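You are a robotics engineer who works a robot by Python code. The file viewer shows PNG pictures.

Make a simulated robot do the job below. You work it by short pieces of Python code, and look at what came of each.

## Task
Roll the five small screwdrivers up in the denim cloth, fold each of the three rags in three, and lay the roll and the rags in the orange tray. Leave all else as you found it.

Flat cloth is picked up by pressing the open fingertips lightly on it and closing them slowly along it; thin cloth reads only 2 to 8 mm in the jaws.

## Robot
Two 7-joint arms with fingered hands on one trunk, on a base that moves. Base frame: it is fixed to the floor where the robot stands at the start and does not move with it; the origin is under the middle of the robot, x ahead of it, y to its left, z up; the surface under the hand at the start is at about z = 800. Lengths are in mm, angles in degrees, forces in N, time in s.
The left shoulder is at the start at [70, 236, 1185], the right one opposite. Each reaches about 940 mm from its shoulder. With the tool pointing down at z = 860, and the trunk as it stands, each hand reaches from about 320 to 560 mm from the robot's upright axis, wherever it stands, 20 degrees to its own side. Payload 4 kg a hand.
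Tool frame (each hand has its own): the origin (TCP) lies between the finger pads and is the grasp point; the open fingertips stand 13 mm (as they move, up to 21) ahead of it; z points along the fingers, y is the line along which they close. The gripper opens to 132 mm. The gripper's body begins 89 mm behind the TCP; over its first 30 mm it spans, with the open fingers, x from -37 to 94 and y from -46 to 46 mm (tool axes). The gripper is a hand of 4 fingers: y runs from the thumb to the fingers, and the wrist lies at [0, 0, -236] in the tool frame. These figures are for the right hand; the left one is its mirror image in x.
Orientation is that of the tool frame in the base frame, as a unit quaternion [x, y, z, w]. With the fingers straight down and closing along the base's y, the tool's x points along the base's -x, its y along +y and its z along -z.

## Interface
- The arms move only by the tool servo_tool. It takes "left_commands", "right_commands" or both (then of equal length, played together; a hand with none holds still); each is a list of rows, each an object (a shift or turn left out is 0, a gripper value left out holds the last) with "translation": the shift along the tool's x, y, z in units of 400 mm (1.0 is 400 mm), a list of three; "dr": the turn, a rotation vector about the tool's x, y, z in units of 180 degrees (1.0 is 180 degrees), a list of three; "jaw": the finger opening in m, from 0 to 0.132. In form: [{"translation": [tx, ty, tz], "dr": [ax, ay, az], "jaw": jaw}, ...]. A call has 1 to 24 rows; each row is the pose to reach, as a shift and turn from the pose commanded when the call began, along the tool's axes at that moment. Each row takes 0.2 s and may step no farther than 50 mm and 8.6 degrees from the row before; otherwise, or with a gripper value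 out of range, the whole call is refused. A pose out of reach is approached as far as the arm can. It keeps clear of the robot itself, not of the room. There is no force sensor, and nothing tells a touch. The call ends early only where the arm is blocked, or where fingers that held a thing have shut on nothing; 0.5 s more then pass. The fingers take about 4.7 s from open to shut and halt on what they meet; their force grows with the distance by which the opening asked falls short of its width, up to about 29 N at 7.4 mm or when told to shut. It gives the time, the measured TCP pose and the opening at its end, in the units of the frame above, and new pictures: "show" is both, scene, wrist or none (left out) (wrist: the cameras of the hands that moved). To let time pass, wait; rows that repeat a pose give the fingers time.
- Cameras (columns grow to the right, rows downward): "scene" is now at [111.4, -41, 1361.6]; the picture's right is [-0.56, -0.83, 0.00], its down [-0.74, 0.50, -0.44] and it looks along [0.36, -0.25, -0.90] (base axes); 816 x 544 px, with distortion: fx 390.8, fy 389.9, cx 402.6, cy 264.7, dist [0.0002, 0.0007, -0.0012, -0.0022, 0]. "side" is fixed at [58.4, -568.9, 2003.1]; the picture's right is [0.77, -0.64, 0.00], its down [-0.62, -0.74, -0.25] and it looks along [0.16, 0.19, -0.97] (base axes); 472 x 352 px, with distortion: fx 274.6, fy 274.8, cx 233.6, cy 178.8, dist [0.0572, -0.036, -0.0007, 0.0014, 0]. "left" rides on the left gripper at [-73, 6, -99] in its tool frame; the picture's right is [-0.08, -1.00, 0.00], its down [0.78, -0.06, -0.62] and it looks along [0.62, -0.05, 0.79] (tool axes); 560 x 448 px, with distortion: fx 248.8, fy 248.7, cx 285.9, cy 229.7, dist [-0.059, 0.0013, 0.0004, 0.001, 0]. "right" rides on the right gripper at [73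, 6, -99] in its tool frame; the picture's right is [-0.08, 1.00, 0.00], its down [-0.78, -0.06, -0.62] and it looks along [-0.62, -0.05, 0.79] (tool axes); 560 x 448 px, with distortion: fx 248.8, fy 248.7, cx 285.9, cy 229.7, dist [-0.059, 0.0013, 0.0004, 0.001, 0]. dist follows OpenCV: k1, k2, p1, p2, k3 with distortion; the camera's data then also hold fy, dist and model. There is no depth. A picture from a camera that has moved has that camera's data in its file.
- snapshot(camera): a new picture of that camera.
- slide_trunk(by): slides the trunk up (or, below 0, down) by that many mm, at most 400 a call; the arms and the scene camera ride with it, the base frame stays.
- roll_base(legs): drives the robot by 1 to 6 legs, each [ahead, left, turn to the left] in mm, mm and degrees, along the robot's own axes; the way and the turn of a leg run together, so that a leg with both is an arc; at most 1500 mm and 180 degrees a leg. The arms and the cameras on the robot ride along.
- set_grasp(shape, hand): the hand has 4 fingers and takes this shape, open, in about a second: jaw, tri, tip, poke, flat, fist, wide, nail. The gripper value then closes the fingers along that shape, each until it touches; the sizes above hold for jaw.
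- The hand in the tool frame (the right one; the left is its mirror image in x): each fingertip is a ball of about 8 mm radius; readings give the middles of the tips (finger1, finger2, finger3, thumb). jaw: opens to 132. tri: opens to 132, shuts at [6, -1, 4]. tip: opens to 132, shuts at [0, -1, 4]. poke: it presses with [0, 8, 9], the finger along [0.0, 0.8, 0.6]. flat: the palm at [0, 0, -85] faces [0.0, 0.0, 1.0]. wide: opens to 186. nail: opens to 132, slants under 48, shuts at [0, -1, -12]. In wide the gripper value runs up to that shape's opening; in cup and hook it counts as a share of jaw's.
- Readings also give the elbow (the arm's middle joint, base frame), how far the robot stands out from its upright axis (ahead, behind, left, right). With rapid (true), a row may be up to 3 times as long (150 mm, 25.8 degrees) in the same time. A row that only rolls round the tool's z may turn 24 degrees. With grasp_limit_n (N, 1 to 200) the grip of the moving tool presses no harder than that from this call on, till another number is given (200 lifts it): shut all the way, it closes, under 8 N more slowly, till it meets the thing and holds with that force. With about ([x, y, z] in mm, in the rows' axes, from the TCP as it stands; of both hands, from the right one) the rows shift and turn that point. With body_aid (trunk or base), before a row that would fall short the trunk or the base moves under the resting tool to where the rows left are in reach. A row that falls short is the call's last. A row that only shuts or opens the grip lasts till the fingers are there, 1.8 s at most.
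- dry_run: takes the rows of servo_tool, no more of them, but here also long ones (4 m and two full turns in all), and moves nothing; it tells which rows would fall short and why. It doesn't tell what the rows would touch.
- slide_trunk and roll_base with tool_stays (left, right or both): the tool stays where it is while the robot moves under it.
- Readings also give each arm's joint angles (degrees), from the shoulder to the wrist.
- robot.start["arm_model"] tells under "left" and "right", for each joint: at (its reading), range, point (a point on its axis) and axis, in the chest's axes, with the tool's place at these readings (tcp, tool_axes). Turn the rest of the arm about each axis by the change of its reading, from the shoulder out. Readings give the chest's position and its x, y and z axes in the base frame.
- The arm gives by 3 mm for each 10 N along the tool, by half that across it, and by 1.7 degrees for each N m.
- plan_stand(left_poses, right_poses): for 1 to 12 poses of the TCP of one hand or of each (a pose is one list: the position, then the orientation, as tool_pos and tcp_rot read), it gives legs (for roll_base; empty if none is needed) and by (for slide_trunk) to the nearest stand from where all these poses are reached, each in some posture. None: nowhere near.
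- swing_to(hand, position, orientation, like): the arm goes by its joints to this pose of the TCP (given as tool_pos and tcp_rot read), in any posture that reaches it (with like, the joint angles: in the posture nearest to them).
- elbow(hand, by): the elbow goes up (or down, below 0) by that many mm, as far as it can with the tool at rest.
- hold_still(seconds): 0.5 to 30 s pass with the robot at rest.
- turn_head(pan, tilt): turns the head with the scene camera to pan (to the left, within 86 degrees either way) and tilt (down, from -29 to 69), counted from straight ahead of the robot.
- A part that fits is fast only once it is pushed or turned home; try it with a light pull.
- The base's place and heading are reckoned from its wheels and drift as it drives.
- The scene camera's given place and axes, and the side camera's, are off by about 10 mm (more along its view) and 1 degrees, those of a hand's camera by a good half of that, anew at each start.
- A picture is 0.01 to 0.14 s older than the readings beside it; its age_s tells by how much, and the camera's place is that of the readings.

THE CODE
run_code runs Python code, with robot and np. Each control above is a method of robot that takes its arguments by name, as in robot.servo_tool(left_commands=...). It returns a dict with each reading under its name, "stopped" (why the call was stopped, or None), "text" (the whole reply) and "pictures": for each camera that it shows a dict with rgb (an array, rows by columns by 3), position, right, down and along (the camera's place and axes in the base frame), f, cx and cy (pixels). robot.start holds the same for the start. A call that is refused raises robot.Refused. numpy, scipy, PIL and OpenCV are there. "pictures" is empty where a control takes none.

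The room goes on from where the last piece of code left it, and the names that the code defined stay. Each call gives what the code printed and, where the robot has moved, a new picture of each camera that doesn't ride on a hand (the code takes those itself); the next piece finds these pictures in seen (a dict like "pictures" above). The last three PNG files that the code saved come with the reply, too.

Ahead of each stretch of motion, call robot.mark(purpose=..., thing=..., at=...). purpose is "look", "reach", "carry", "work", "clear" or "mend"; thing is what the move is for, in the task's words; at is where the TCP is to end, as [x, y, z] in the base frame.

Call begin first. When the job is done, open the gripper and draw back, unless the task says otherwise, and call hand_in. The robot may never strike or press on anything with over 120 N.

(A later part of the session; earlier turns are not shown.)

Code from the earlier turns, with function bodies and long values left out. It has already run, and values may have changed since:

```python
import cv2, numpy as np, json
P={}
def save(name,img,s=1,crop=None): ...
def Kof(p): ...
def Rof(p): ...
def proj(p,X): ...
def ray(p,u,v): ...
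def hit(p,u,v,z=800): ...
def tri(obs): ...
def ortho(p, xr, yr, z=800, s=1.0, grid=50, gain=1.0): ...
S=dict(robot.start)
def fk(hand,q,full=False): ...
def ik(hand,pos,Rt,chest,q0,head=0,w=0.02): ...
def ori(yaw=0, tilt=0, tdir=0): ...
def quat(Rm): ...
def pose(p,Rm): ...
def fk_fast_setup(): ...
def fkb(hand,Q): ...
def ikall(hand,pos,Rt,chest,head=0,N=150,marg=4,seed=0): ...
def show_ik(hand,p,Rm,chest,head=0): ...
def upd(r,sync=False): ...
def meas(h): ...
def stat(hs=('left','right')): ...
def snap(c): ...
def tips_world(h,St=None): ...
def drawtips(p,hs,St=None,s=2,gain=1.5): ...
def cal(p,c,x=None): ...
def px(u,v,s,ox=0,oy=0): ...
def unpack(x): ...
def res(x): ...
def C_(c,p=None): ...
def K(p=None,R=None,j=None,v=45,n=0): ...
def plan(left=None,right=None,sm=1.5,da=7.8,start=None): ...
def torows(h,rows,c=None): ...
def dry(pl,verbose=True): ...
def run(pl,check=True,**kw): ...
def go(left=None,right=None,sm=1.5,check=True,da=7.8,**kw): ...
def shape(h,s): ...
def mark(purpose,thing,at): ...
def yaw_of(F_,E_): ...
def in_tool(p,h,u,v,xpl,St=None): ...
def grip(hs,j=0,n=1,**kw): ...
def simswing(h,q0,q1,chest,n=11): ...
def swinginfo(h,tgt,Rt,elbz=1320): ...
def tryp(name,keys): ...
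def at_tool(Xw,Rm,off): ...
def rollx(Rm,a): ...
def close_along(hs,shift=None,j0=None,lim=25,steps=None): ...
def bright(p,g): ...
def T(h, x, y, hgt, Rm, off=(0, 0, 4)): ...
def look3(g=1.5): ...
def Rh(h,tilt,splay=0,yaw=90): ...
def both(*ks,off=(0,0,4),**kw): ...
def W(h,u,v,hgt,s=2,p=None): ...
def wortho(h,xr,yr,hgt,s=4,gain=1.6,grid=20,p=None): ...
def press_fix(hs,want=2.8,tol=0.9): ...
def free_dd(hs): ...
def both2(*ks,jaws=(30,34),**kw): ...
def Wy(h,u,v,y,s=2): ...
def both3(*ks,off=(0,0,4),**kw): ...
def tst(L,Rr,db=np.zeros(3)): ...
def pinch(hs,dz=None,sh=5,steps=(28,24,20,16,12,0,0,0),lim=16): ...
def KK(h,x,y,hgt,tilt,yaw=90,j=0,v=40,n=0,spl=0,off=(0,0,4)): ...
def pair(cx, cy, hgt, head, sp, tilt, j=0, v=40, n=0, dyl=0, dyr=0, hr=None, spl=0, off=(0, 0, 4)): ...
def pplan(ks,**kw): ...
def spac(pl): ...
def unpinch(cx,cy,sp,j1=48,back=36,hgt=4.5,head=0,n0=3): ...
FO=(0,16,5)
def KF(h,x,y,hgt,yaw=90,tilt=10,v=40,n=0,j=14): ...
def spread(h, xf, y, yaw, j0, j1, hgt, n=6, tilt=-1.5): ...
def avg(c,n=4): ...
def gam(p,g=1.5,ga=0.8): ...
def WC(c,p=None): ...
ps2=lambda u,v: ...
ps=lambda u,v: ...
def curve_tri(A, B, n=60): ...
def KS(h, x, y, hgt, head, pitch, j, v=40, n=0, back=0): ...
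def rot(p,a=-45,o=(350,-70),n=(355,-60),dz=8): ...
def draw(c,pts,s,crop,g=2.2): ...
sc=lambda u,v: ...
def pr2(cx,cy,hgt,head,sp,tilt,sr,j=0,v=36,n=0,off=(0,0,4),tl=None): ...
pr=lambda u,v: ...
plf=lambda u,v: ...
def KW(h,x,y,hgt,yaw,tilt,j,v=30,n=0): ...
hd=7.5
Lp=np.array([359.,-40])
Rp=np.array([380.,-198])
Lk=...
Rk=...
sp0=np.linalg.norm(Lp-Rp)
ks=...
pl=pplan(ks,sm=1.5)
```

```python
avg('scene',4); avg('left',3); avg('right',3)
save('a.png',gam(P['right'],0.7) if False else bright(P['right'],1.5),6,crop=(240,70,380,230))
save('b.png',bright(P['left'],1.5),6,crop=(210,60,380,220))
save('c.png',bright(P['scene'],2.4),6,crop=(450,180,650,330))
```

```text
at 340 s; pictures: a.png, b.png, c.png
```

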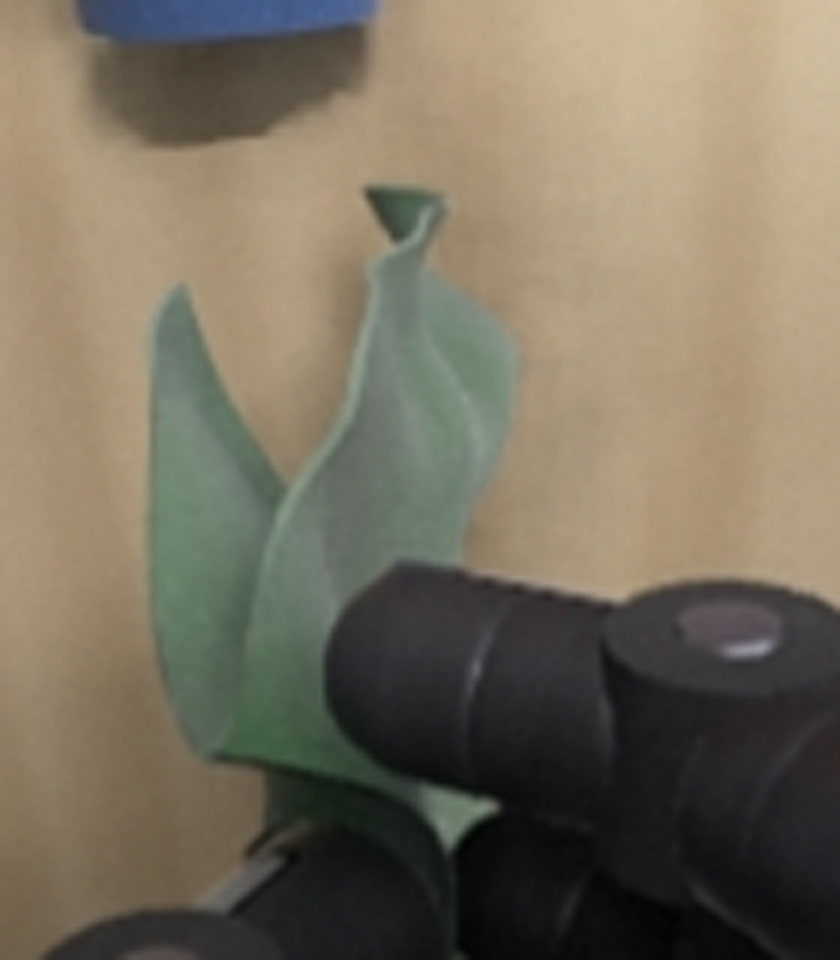

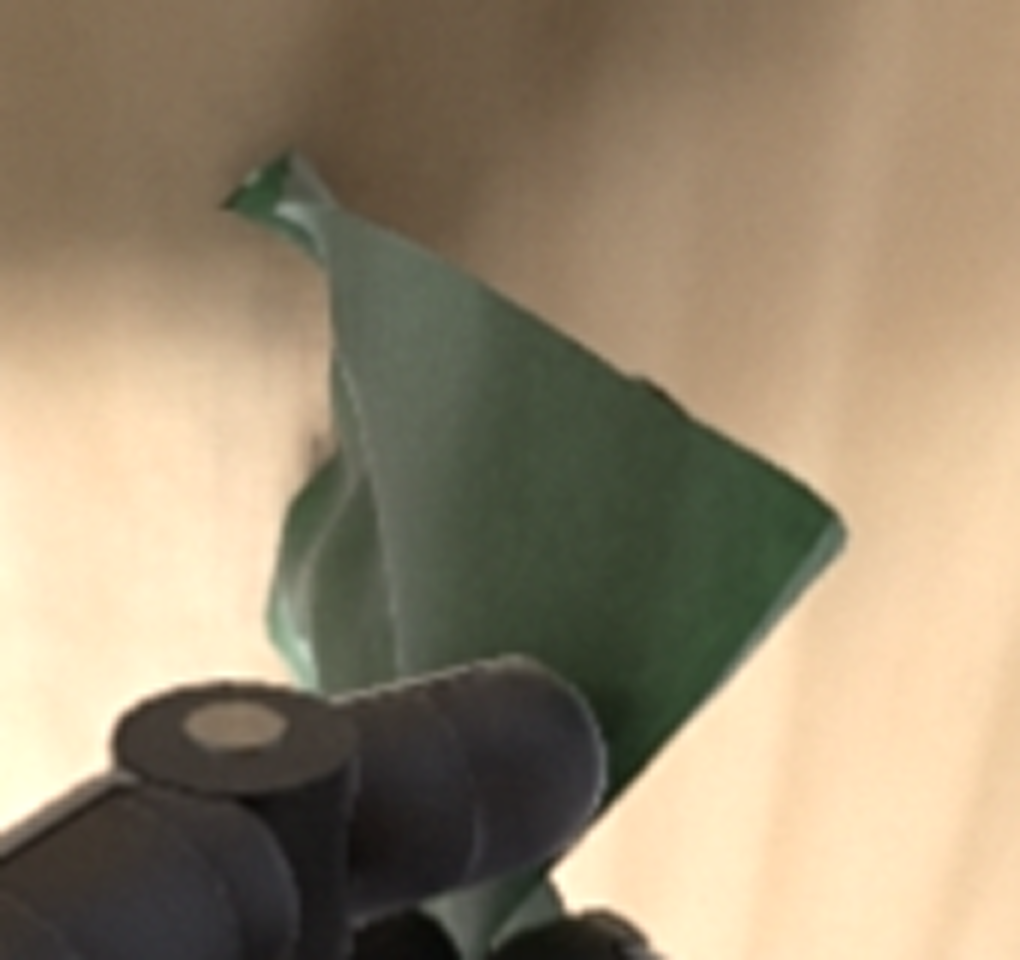

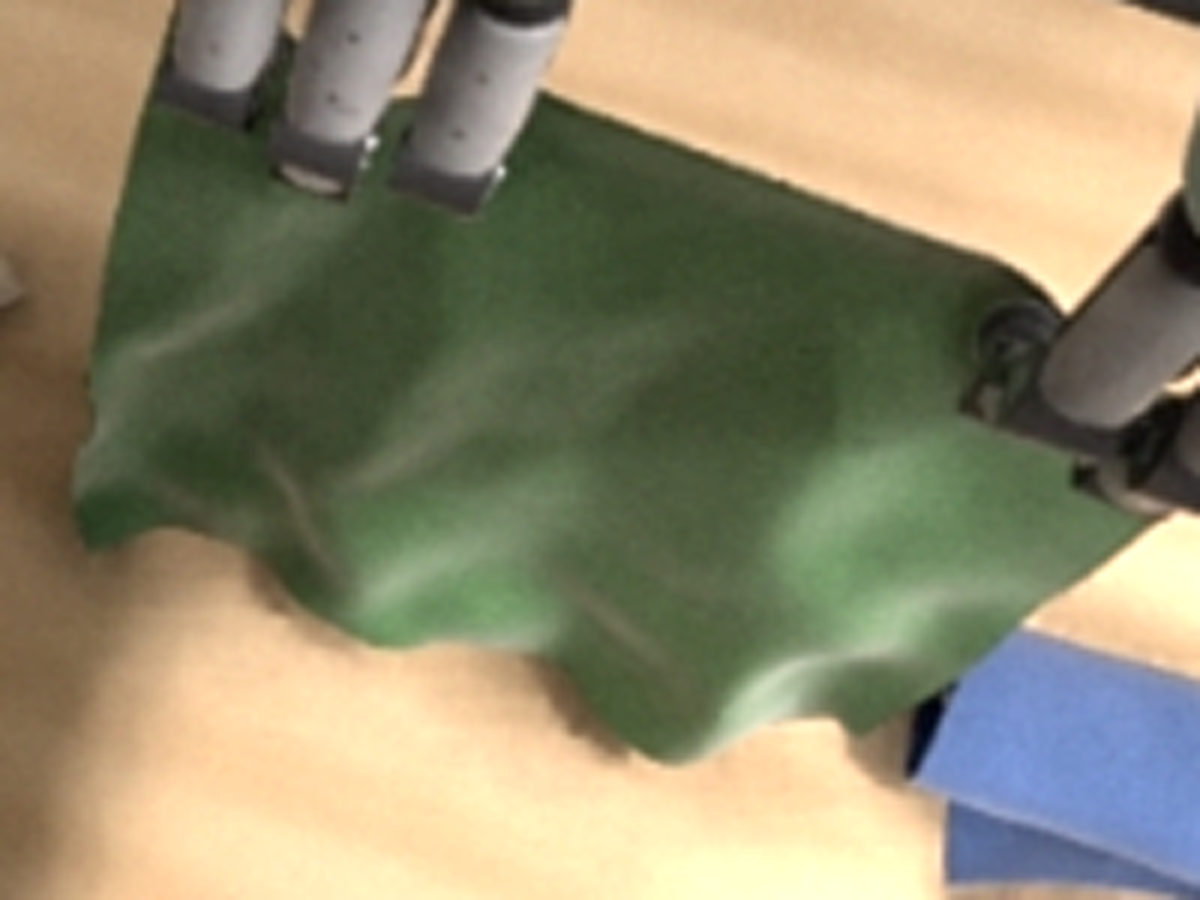

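```python
def pc(u,v,s,x0,y0): return (x0+(u+.5)/s-.5, y0+(v+.5)/s-.5)
sc=C_('scene')
print('LL',tri([(sc,*pc(90,550,6,450,180)),(WC('left'),*pc(222,207,6,210,60))]))
print('LL2',tri([(sc,*pc(75,490,6,450,180)),(WC('left'),*pc(292,155,6,210,60))]))
print('LR',tri([(sc,*pc(860,735,6,450,180)),(WC('right'),*pc(443,195,6,240,70))]))
print('bulge',tri([(sc,*pc(670,765,6,450,180)),(WC('right'),*pc(518,370,6,240,70))]))
print('bulgeL',tri([(sc,*pc(385,648,6,450,180)),(WC('left'),*pc(270,620,6,210,60))]))
for u,v in[(90,550),(170,528),(385,648),(520,650),(670,765),(800,718),(860,735)]:
    print(hit(sc,*pc(u,v,6,450,180),804+22).round())
```

```text
LL (array([274.9, -58.9, 840.2]), array([1.4, 1.4]))
LL2 (array([286.3, -49.1, 848.7]), array([1.3, 1.3]))
LR (array([ 301.7, -265.5,  848.3]), array([2.7, 2.7]))
bulge (array([ 288.9, -227.2,  820.7]), array([1.4, 1.4]))
bulgeL (array([ 284.8, -142.2,  828.9]), array([3., 3.]))
[283. -59. 826.]
[300. -77. 826.]
[ 289. -145.  826.]
[ 304. -179.  826.]
[ 287. -225.  826.]
[ 316. -254.  826.]
[ 317. -270.  826.]
at 340 s; pictures: none, as the robot has not moved
```

```python
sp=sp0+3
ks=[pair(268,-166,205,0,sp,9,0,20),pair(232,-166,188,0,sp,6,0,22),pair(190,-166,150,0,sp,1,0,24),pair(148,-166,102,0,sp,-6,0,24)]
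pl=pplan(ks,sm=1.5); print(len(pl['left']),spac(pl),dry(pl))
mark('work','green rag: lay the first third down',[148,-166,906])
try: run(pl)
except RuntimeError as e: print(e)
stat(); look3(1.6)
save('c.png',ortho(C_('scene'),(60,420),(-350,20),z=806,s=2.5,gain=1.7))
```

```text
10 [162, 162, 162, 162, 162, 162, 162, 162, 162, 162] True
left pos [155.9 -89.1 913.2] d [-0.2 -1.   0.4] dang 0.2 open 4.2 q [ 110.   16. -114.  130.  -62.    8.   21.] elb [ 229.  163. 1351.]
right pos [ 148.4 -243.4  907. ] d [-0.   0.3  0. ] dang 0.3 open 3.4 q [ 108.   26. -115.  137.  -65.    4.   17.] elb [ 219. -500. 1334.]
t 343.0 stopped None base [-168.3, -140.3, 0.4] chest [-162.2, -140.2, 1246.7]
at 343 s; pictures: scene, side, a.png, b.png, c.png
```

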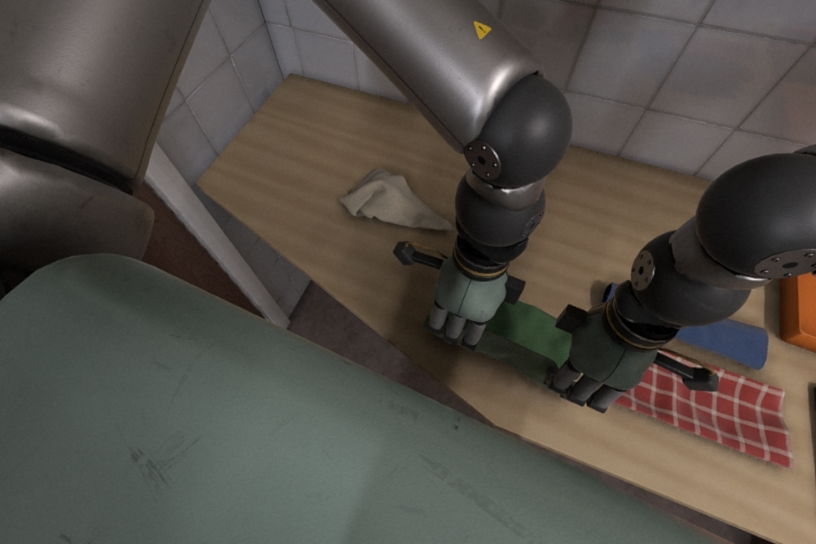

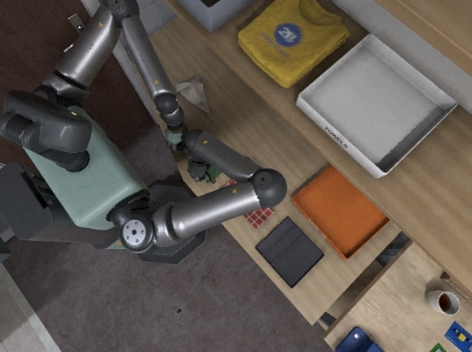

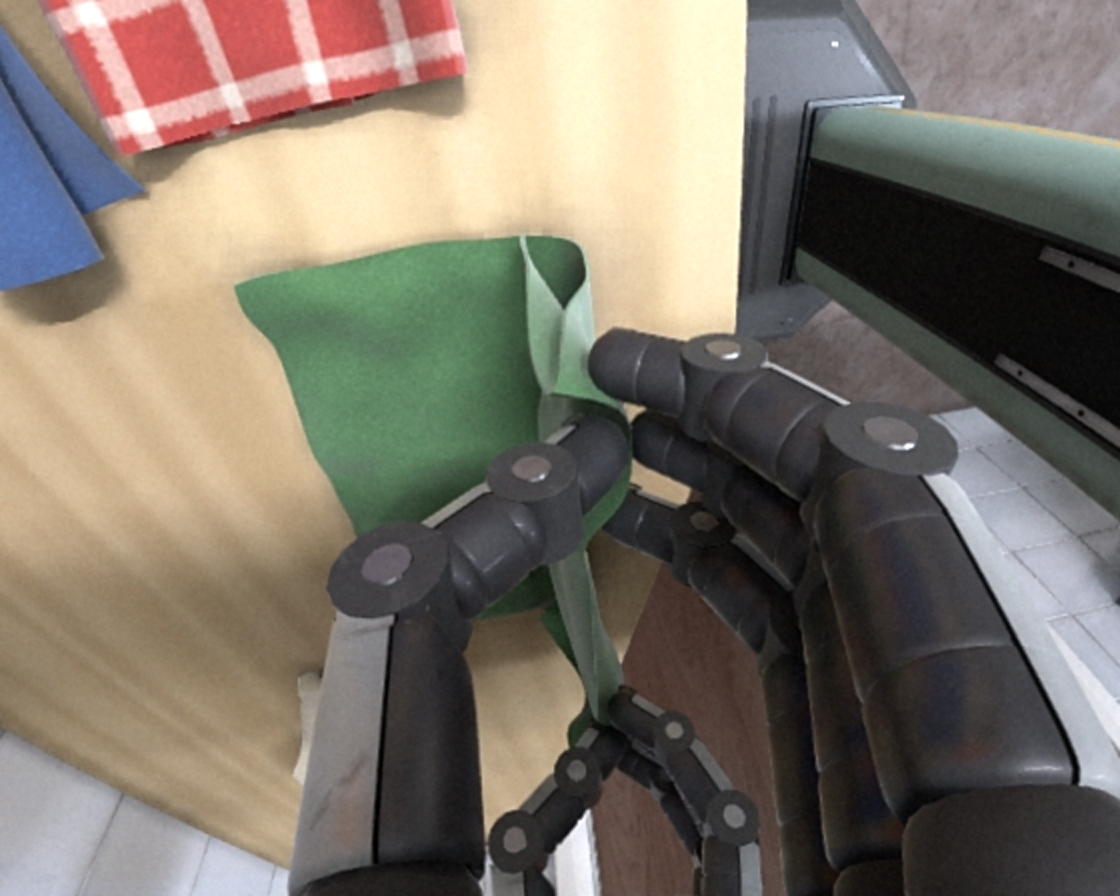

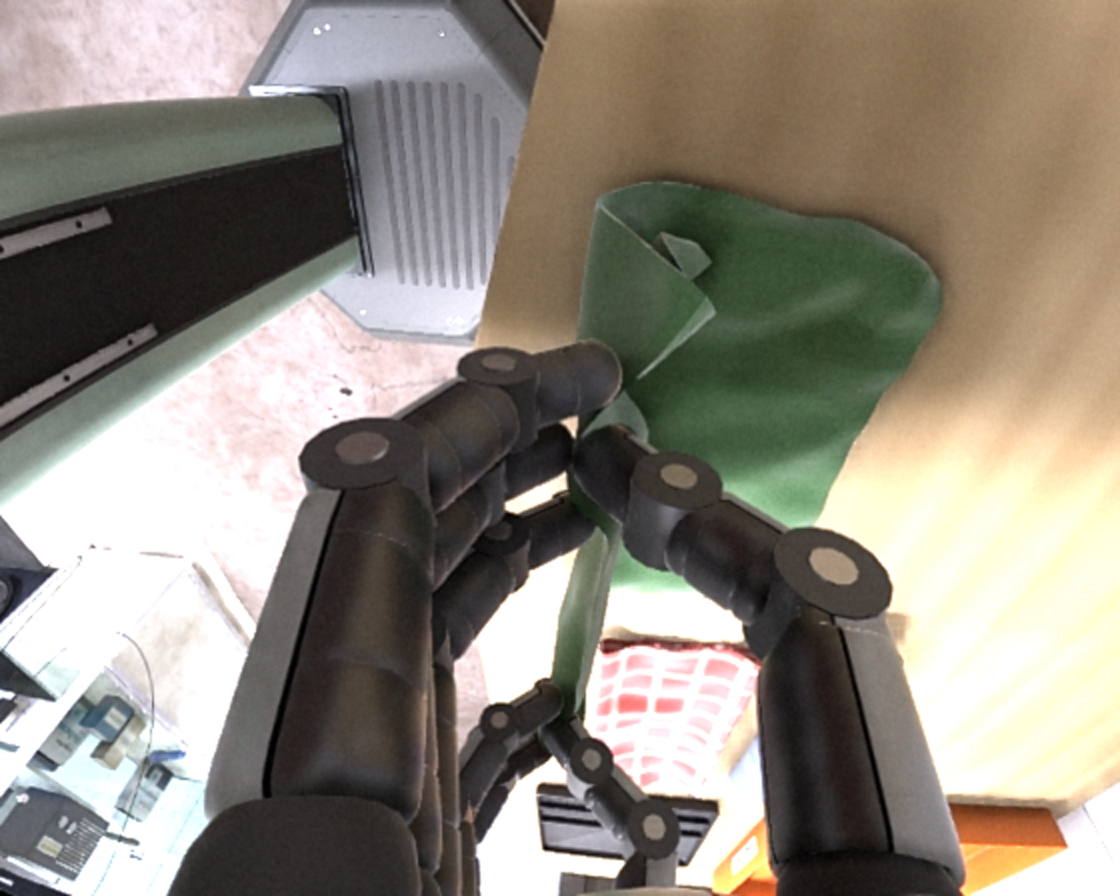

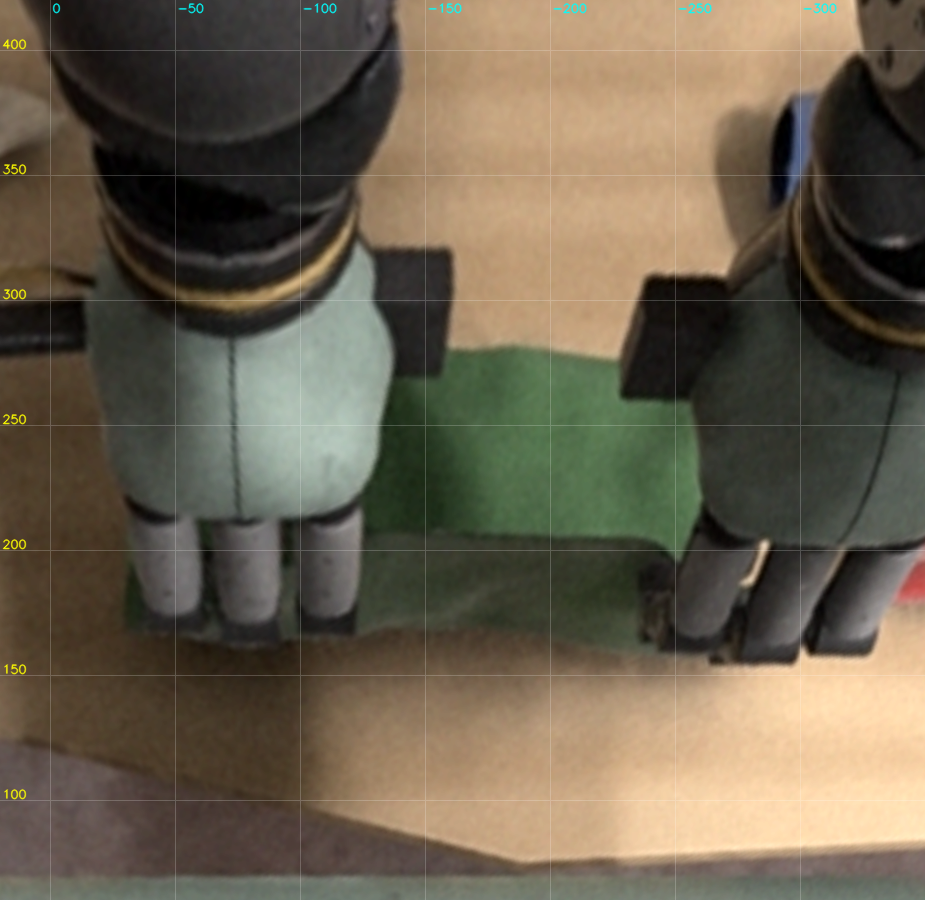

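```python
avg('left',3); avg('right',3)
a=wortho('left',(100,320),(-170,0),2,s=3.5,gain=1.8); b=wortho('right',(100,320),(-330,-160),2,s=3.5,gain=1.5)
save('c.png',np.hstack([a,b]))
save('b.png',bright(P['left'],2.0),6,crop=(270,70,480,240))
```

```text
at 343 s; pictures: c.png, b.png
```

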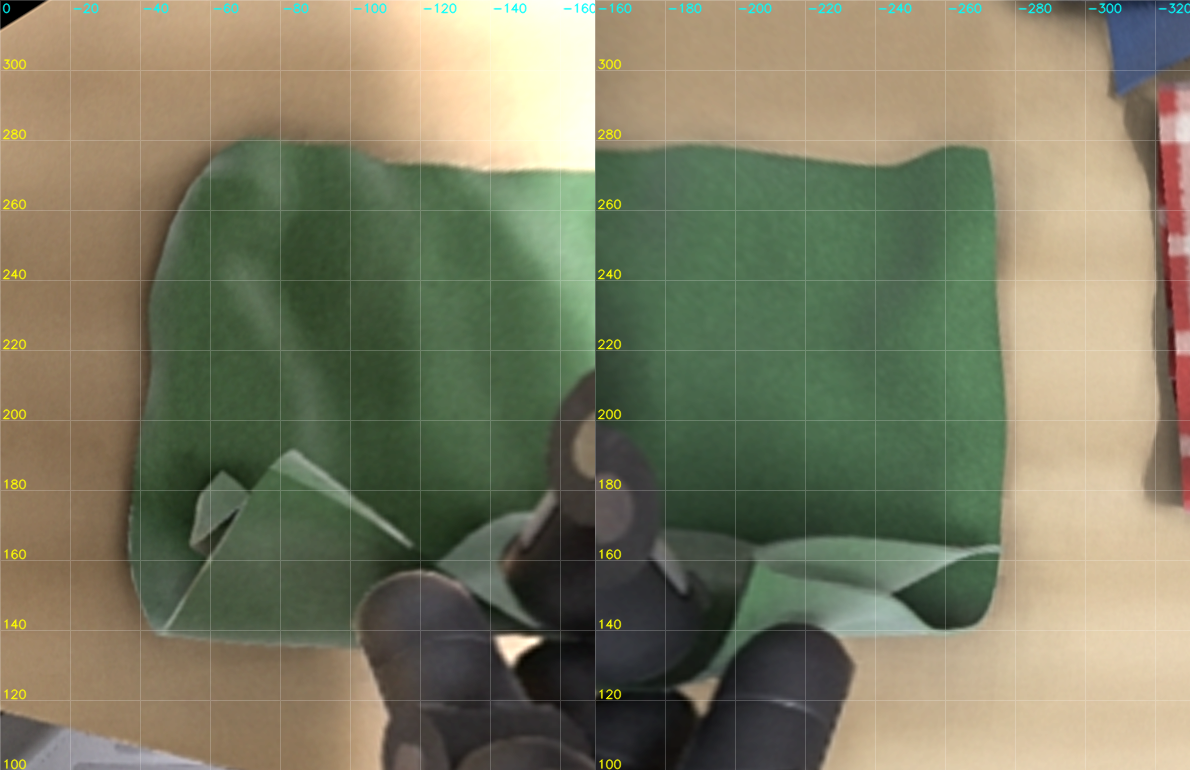

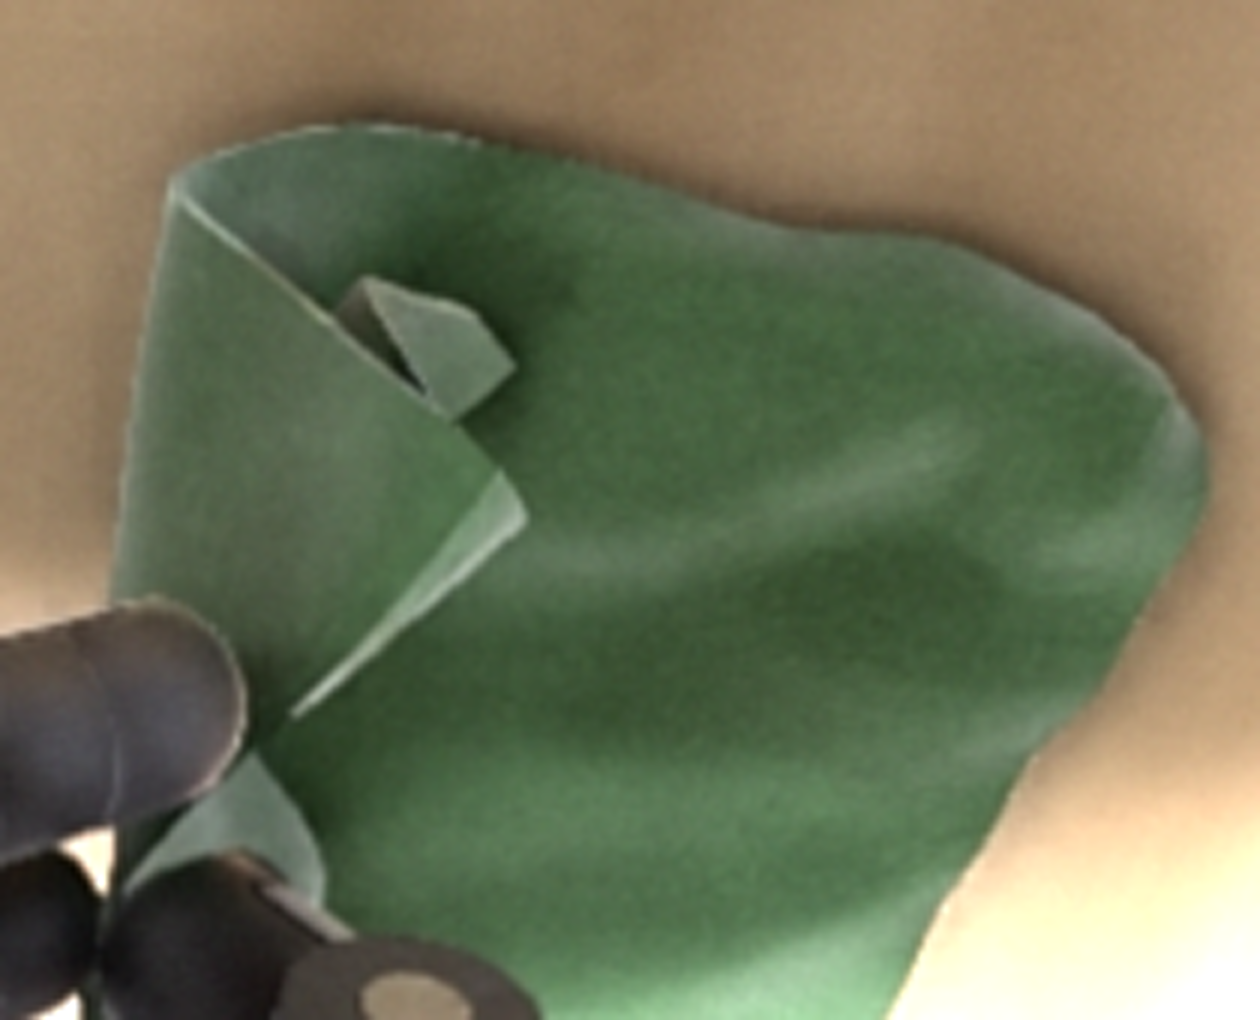

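```python
ks=[pair(171,-164,97,0,sp,-10,0,20),pair(211,-162,81,0,sp,-17,0,22),pair(242,-162,54,0,sp,-23,0,20),pair(256,-164,32,0,sp,-27,0,14),pair(261,-166,19,0,sp,-28,0,9)]
pl=pplan(ks,sm=1.3); print(len(pl['left']),spac(pl),dry(pl))
mark('work','green rag: fold over onto the first third',[261,-166,823])
try: run(pl)
except RuntimeError as e: print(e)
stat(); look3(1.8)
save('c.png',ortho(C_('scene'),(60,420),(-350,20),z=812,s=2.5,gain=1.7))
```

```text
10 [162, 162, 162, 162, 162, 162, 162, 162, 162, 162] True
left pos [270.7 -89.1 829.8] d [ 0.1 -1.   0.5] dang 0.5 open 4.2 q [  97.    5. -128.   82.  -61.   39.  -16.] elb [ 250.  106. 1273.]
right pos [ 263.4 -244.   824.1] d [ 0.5 -0.3  0.6] dang 0.3 open 3.0 q [  96.   14. -126.   87.  -65.   34.  -20.] elb [ 248. -435. 1266.]
t 345.8 stopped None base [-168.3, -140.3, 0.3] chest [-161.1, -140.2, 1247.1]
at 346 s; pictures: scene, side, a.png, b.png, c.png
```

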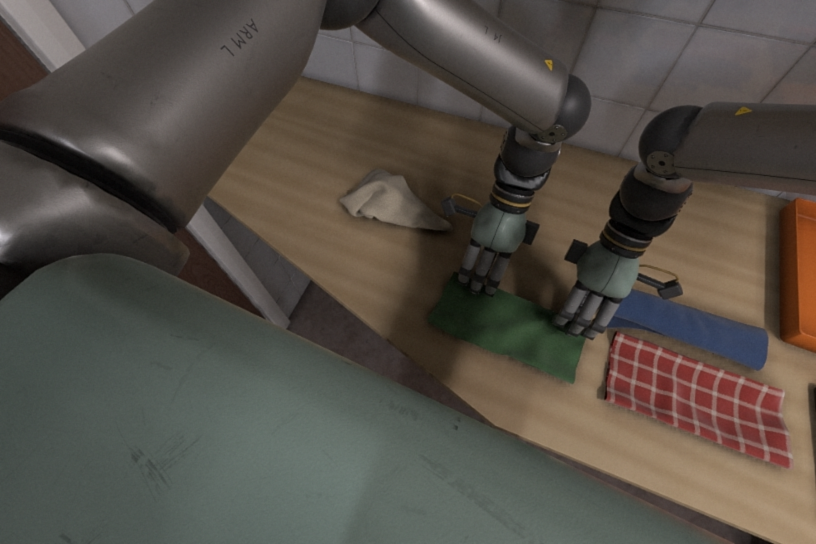

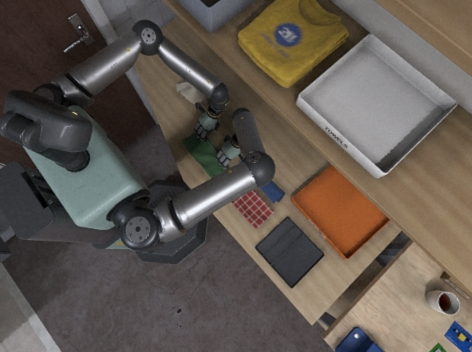

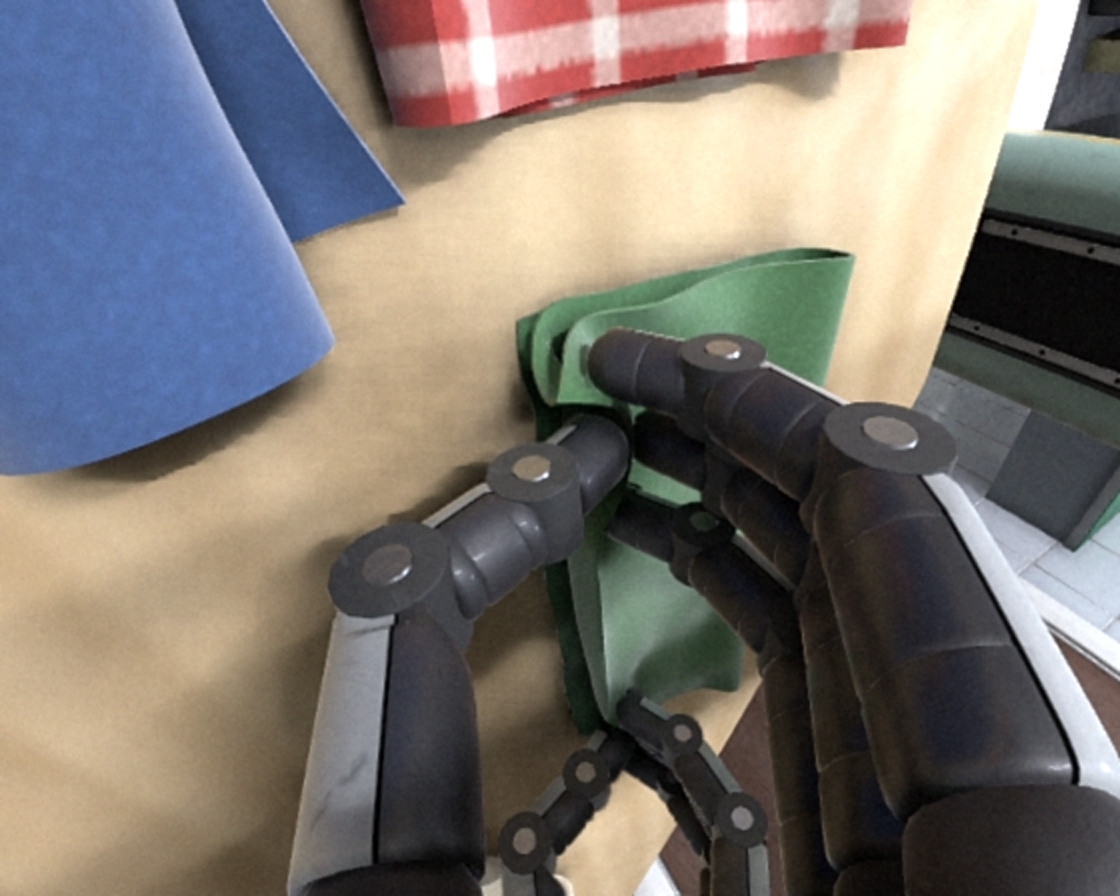

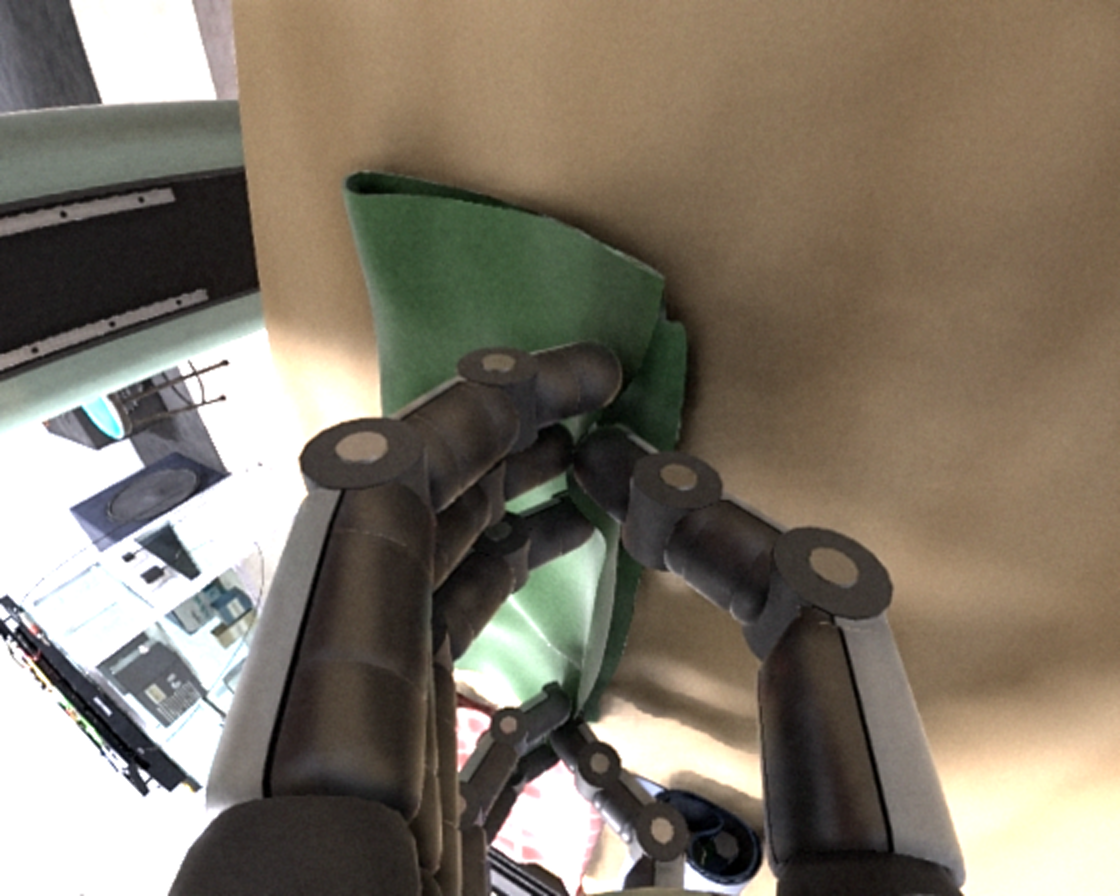

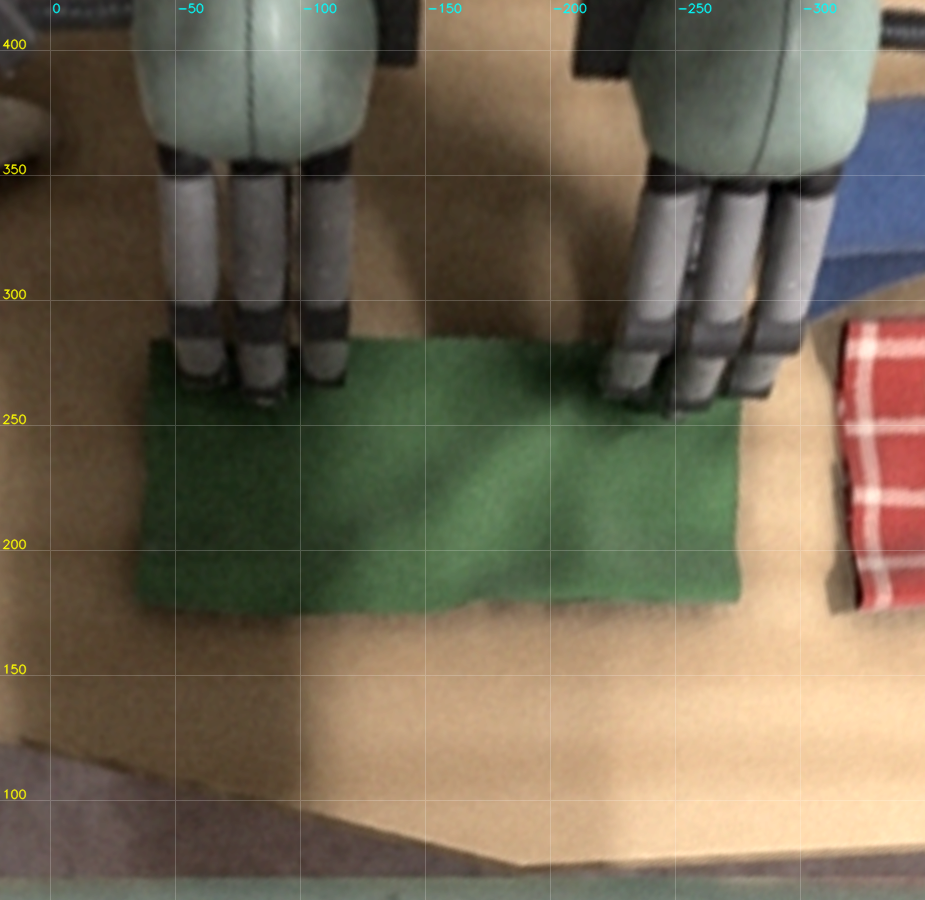

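```python
ks=[pair(261,-166,18,0,sp,-28,14,10,2.5),
    pair(262,-166,17,0,sp,-10,14,10,0,off=FO),
    pair(268,-166,10,0,sp,8,14,6,0,off=FO),
    pair(268,-166,10,0,sp,8,14,6,1,off=FO),
    pair(272,-164,32,0,sp,8,14,14,0,off=FO),
    pair(290,-140,85,0,sp,8,30,30,0,off=FO)]
pl=pplan(ks,sm=1.0); print(len(pl['left']),spac(pl),dry(pl))
mark('clear','green rag: press the fold and let go',[300,-140,890])
try: run(pl)
except RuntimeError as e: print(e)
stat(); look3(1.8)
save('c.png',ortho(C_('scene'),(100,520),(-350,260),z=812,s=2,gain=1.7))
```

```text
13 [162, 162, 162, 162, 162, 162, 162, 162, 162, 162, 162, 162, 162] True
left pos [312.9 -63.2 899.5] d [ 0.1 -1.1  0.5] dang 0.1 open 30.0 q [ 112.   17. -124.  115.  -58.    0.    3.] elb [ 223.  175. 1359.]
right pos [ 305.3 -217.7  893.5] d [ 0.2 -0.   0.3] dang 0.3 open 29.6 q [ 109.   20. -120.  116.  -62.   -2.    3.] elb [ 229. -465. 1339.]
t 349.5 stopped None base [-168.3, -140.3, 0.3] chest [-161.5, -140.0, 1245.9]
at 350 s; pictures: scene, side, a.png, b.png, c.png
```

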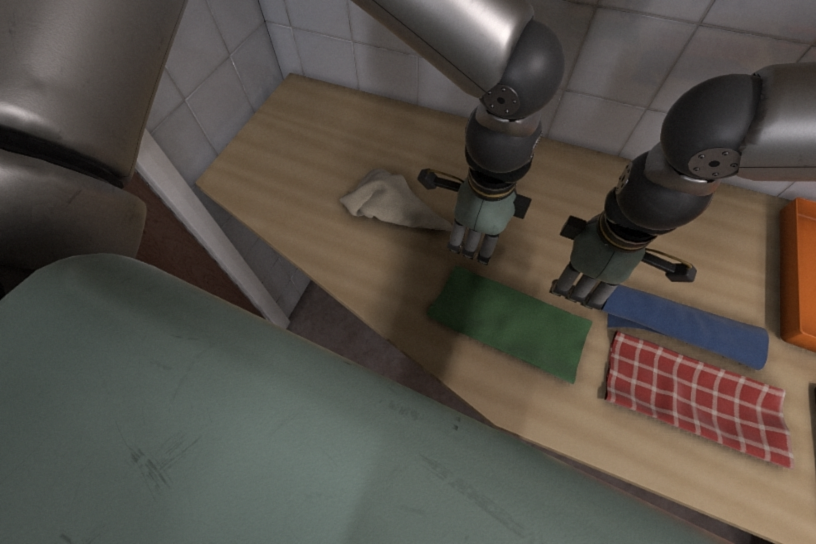

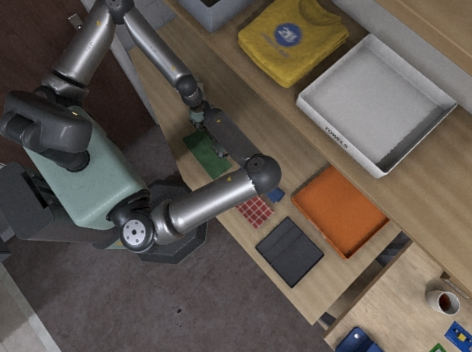

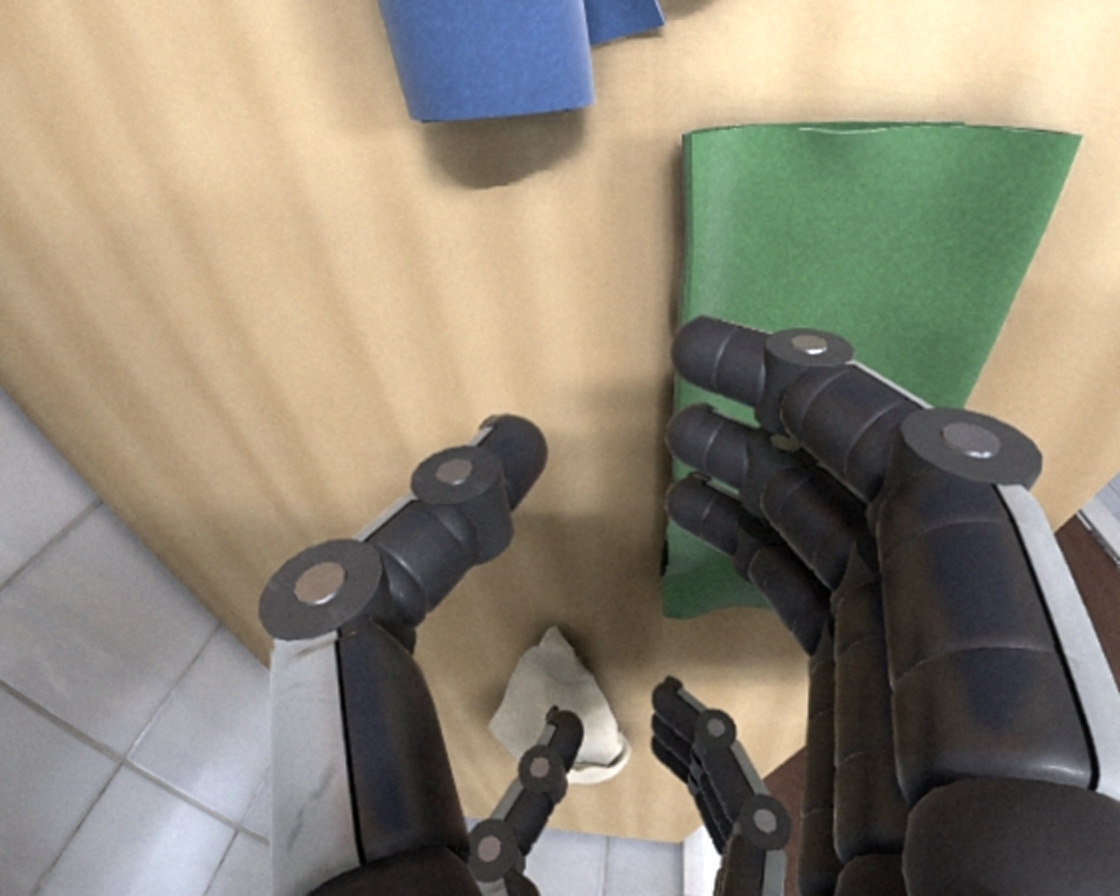

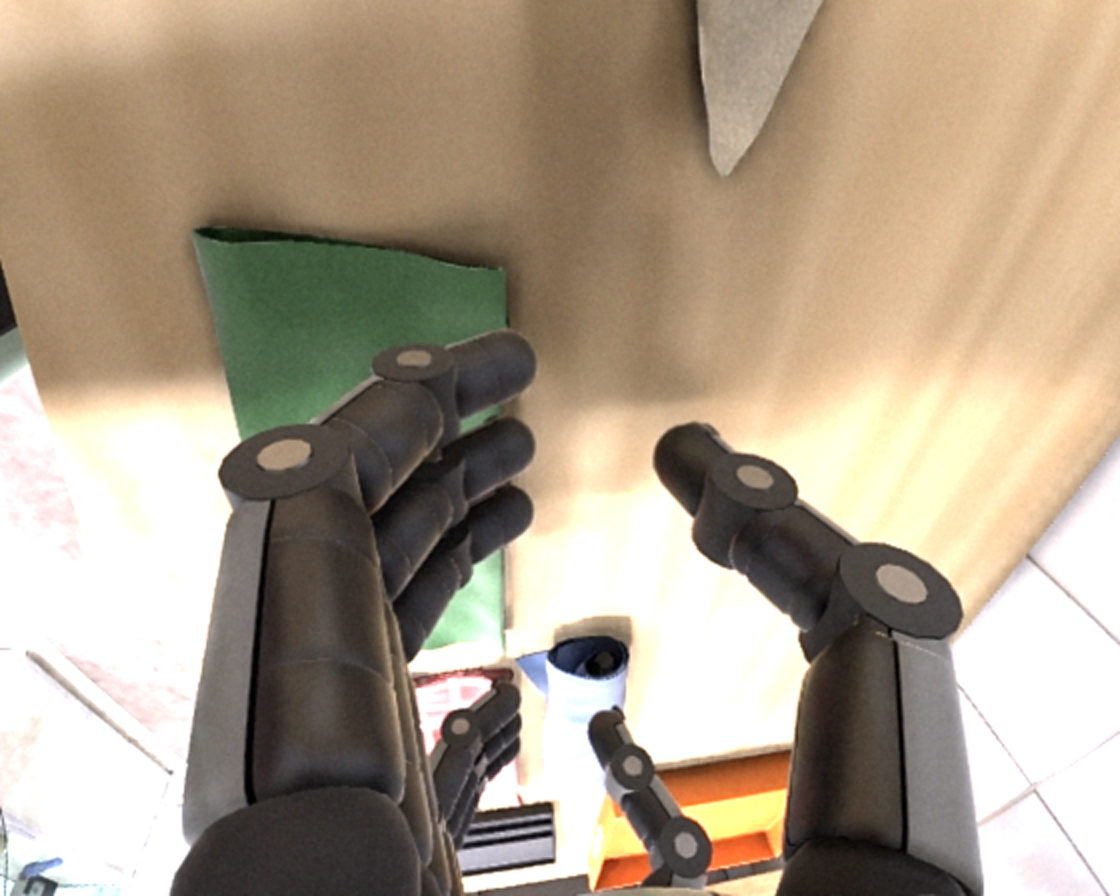

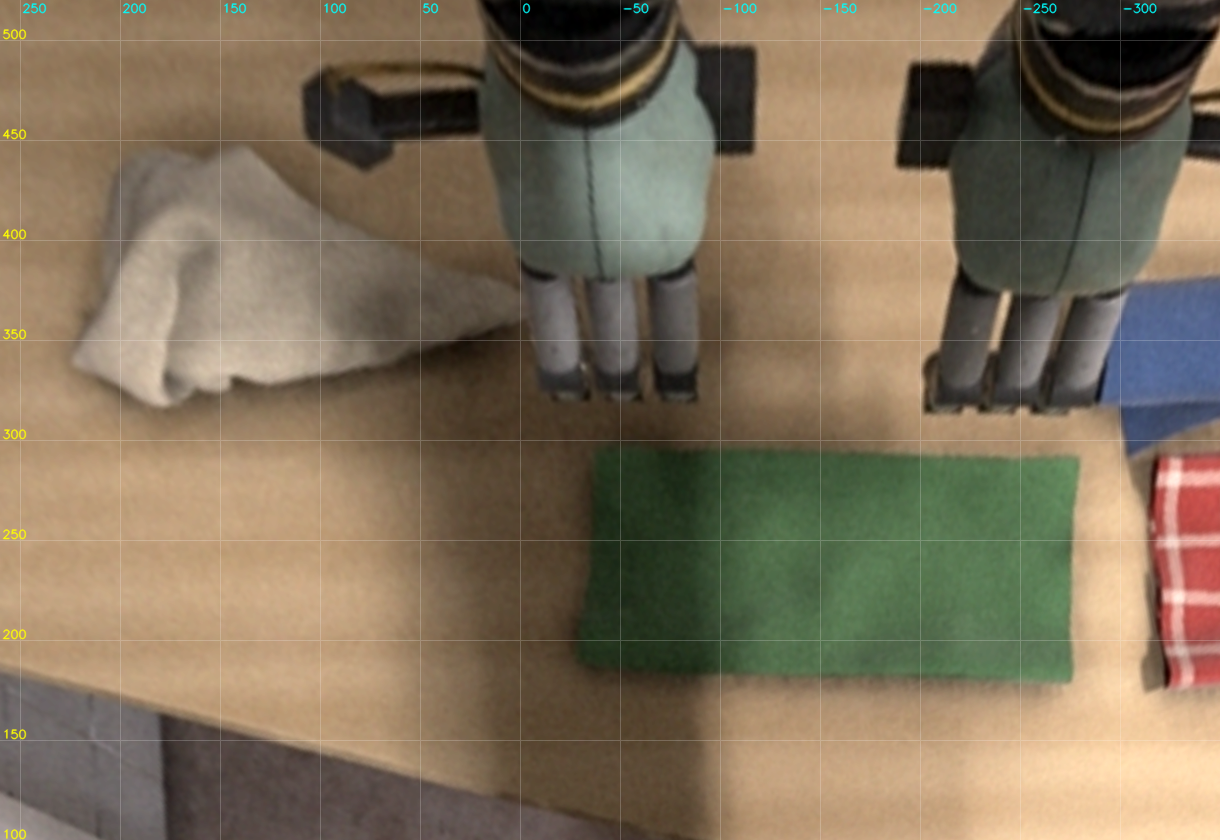

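```python
avg('scene',8); avg('right',4)
def stretch(im,lo=1,hi=99.5):
    a,b=np.percentile(im,[lo,hi]); return np.clip((im.astype(float)-a)/(b-a)*255,0,255).astype(np.uint8)
save('a.png',stretch(P['scene']['rgb'][155:245,330:465]),9)
save('b.png',stretch(P['right']['rgb'][300:410,225:335]),8)
avg('side',8); save('c.png',stretch(P['side']['rgb'][65:125,160:230]),14)
print(S.keys())
```

```text
dict_keys(['stopped', 'text', 'time_s', 'left_tool_pos', 'left_tcp_rot', 'left_opening', 'left_shape', 'left_fingertips', 'left_joint angles', 'left_elbow', 'right_tool_pos', 'right_tcp_rot', 'right_opening', 'right_shape', 'right_fingertips', 'right_joint angles', 'right_elbow', 'trunk travel left (down, up)', 'robot x, y, heading', 'stands out', 'chest position', 'chest axes', 'head pan, tilt', 'pictures', 'arm_model', "left joints allow a turn about the tool's z of", "right joints allow a turn about the tool's z of", 'stopped in row 7 (right hand)', 'stopped in row 11 (left hand)', 'stopped in row 6 (left hand)', 'stopped in row 4 (left hand)', 'stopped in row 5 (left hand)'])
at 350 s; pictures: a.png, b.png, c.png
```

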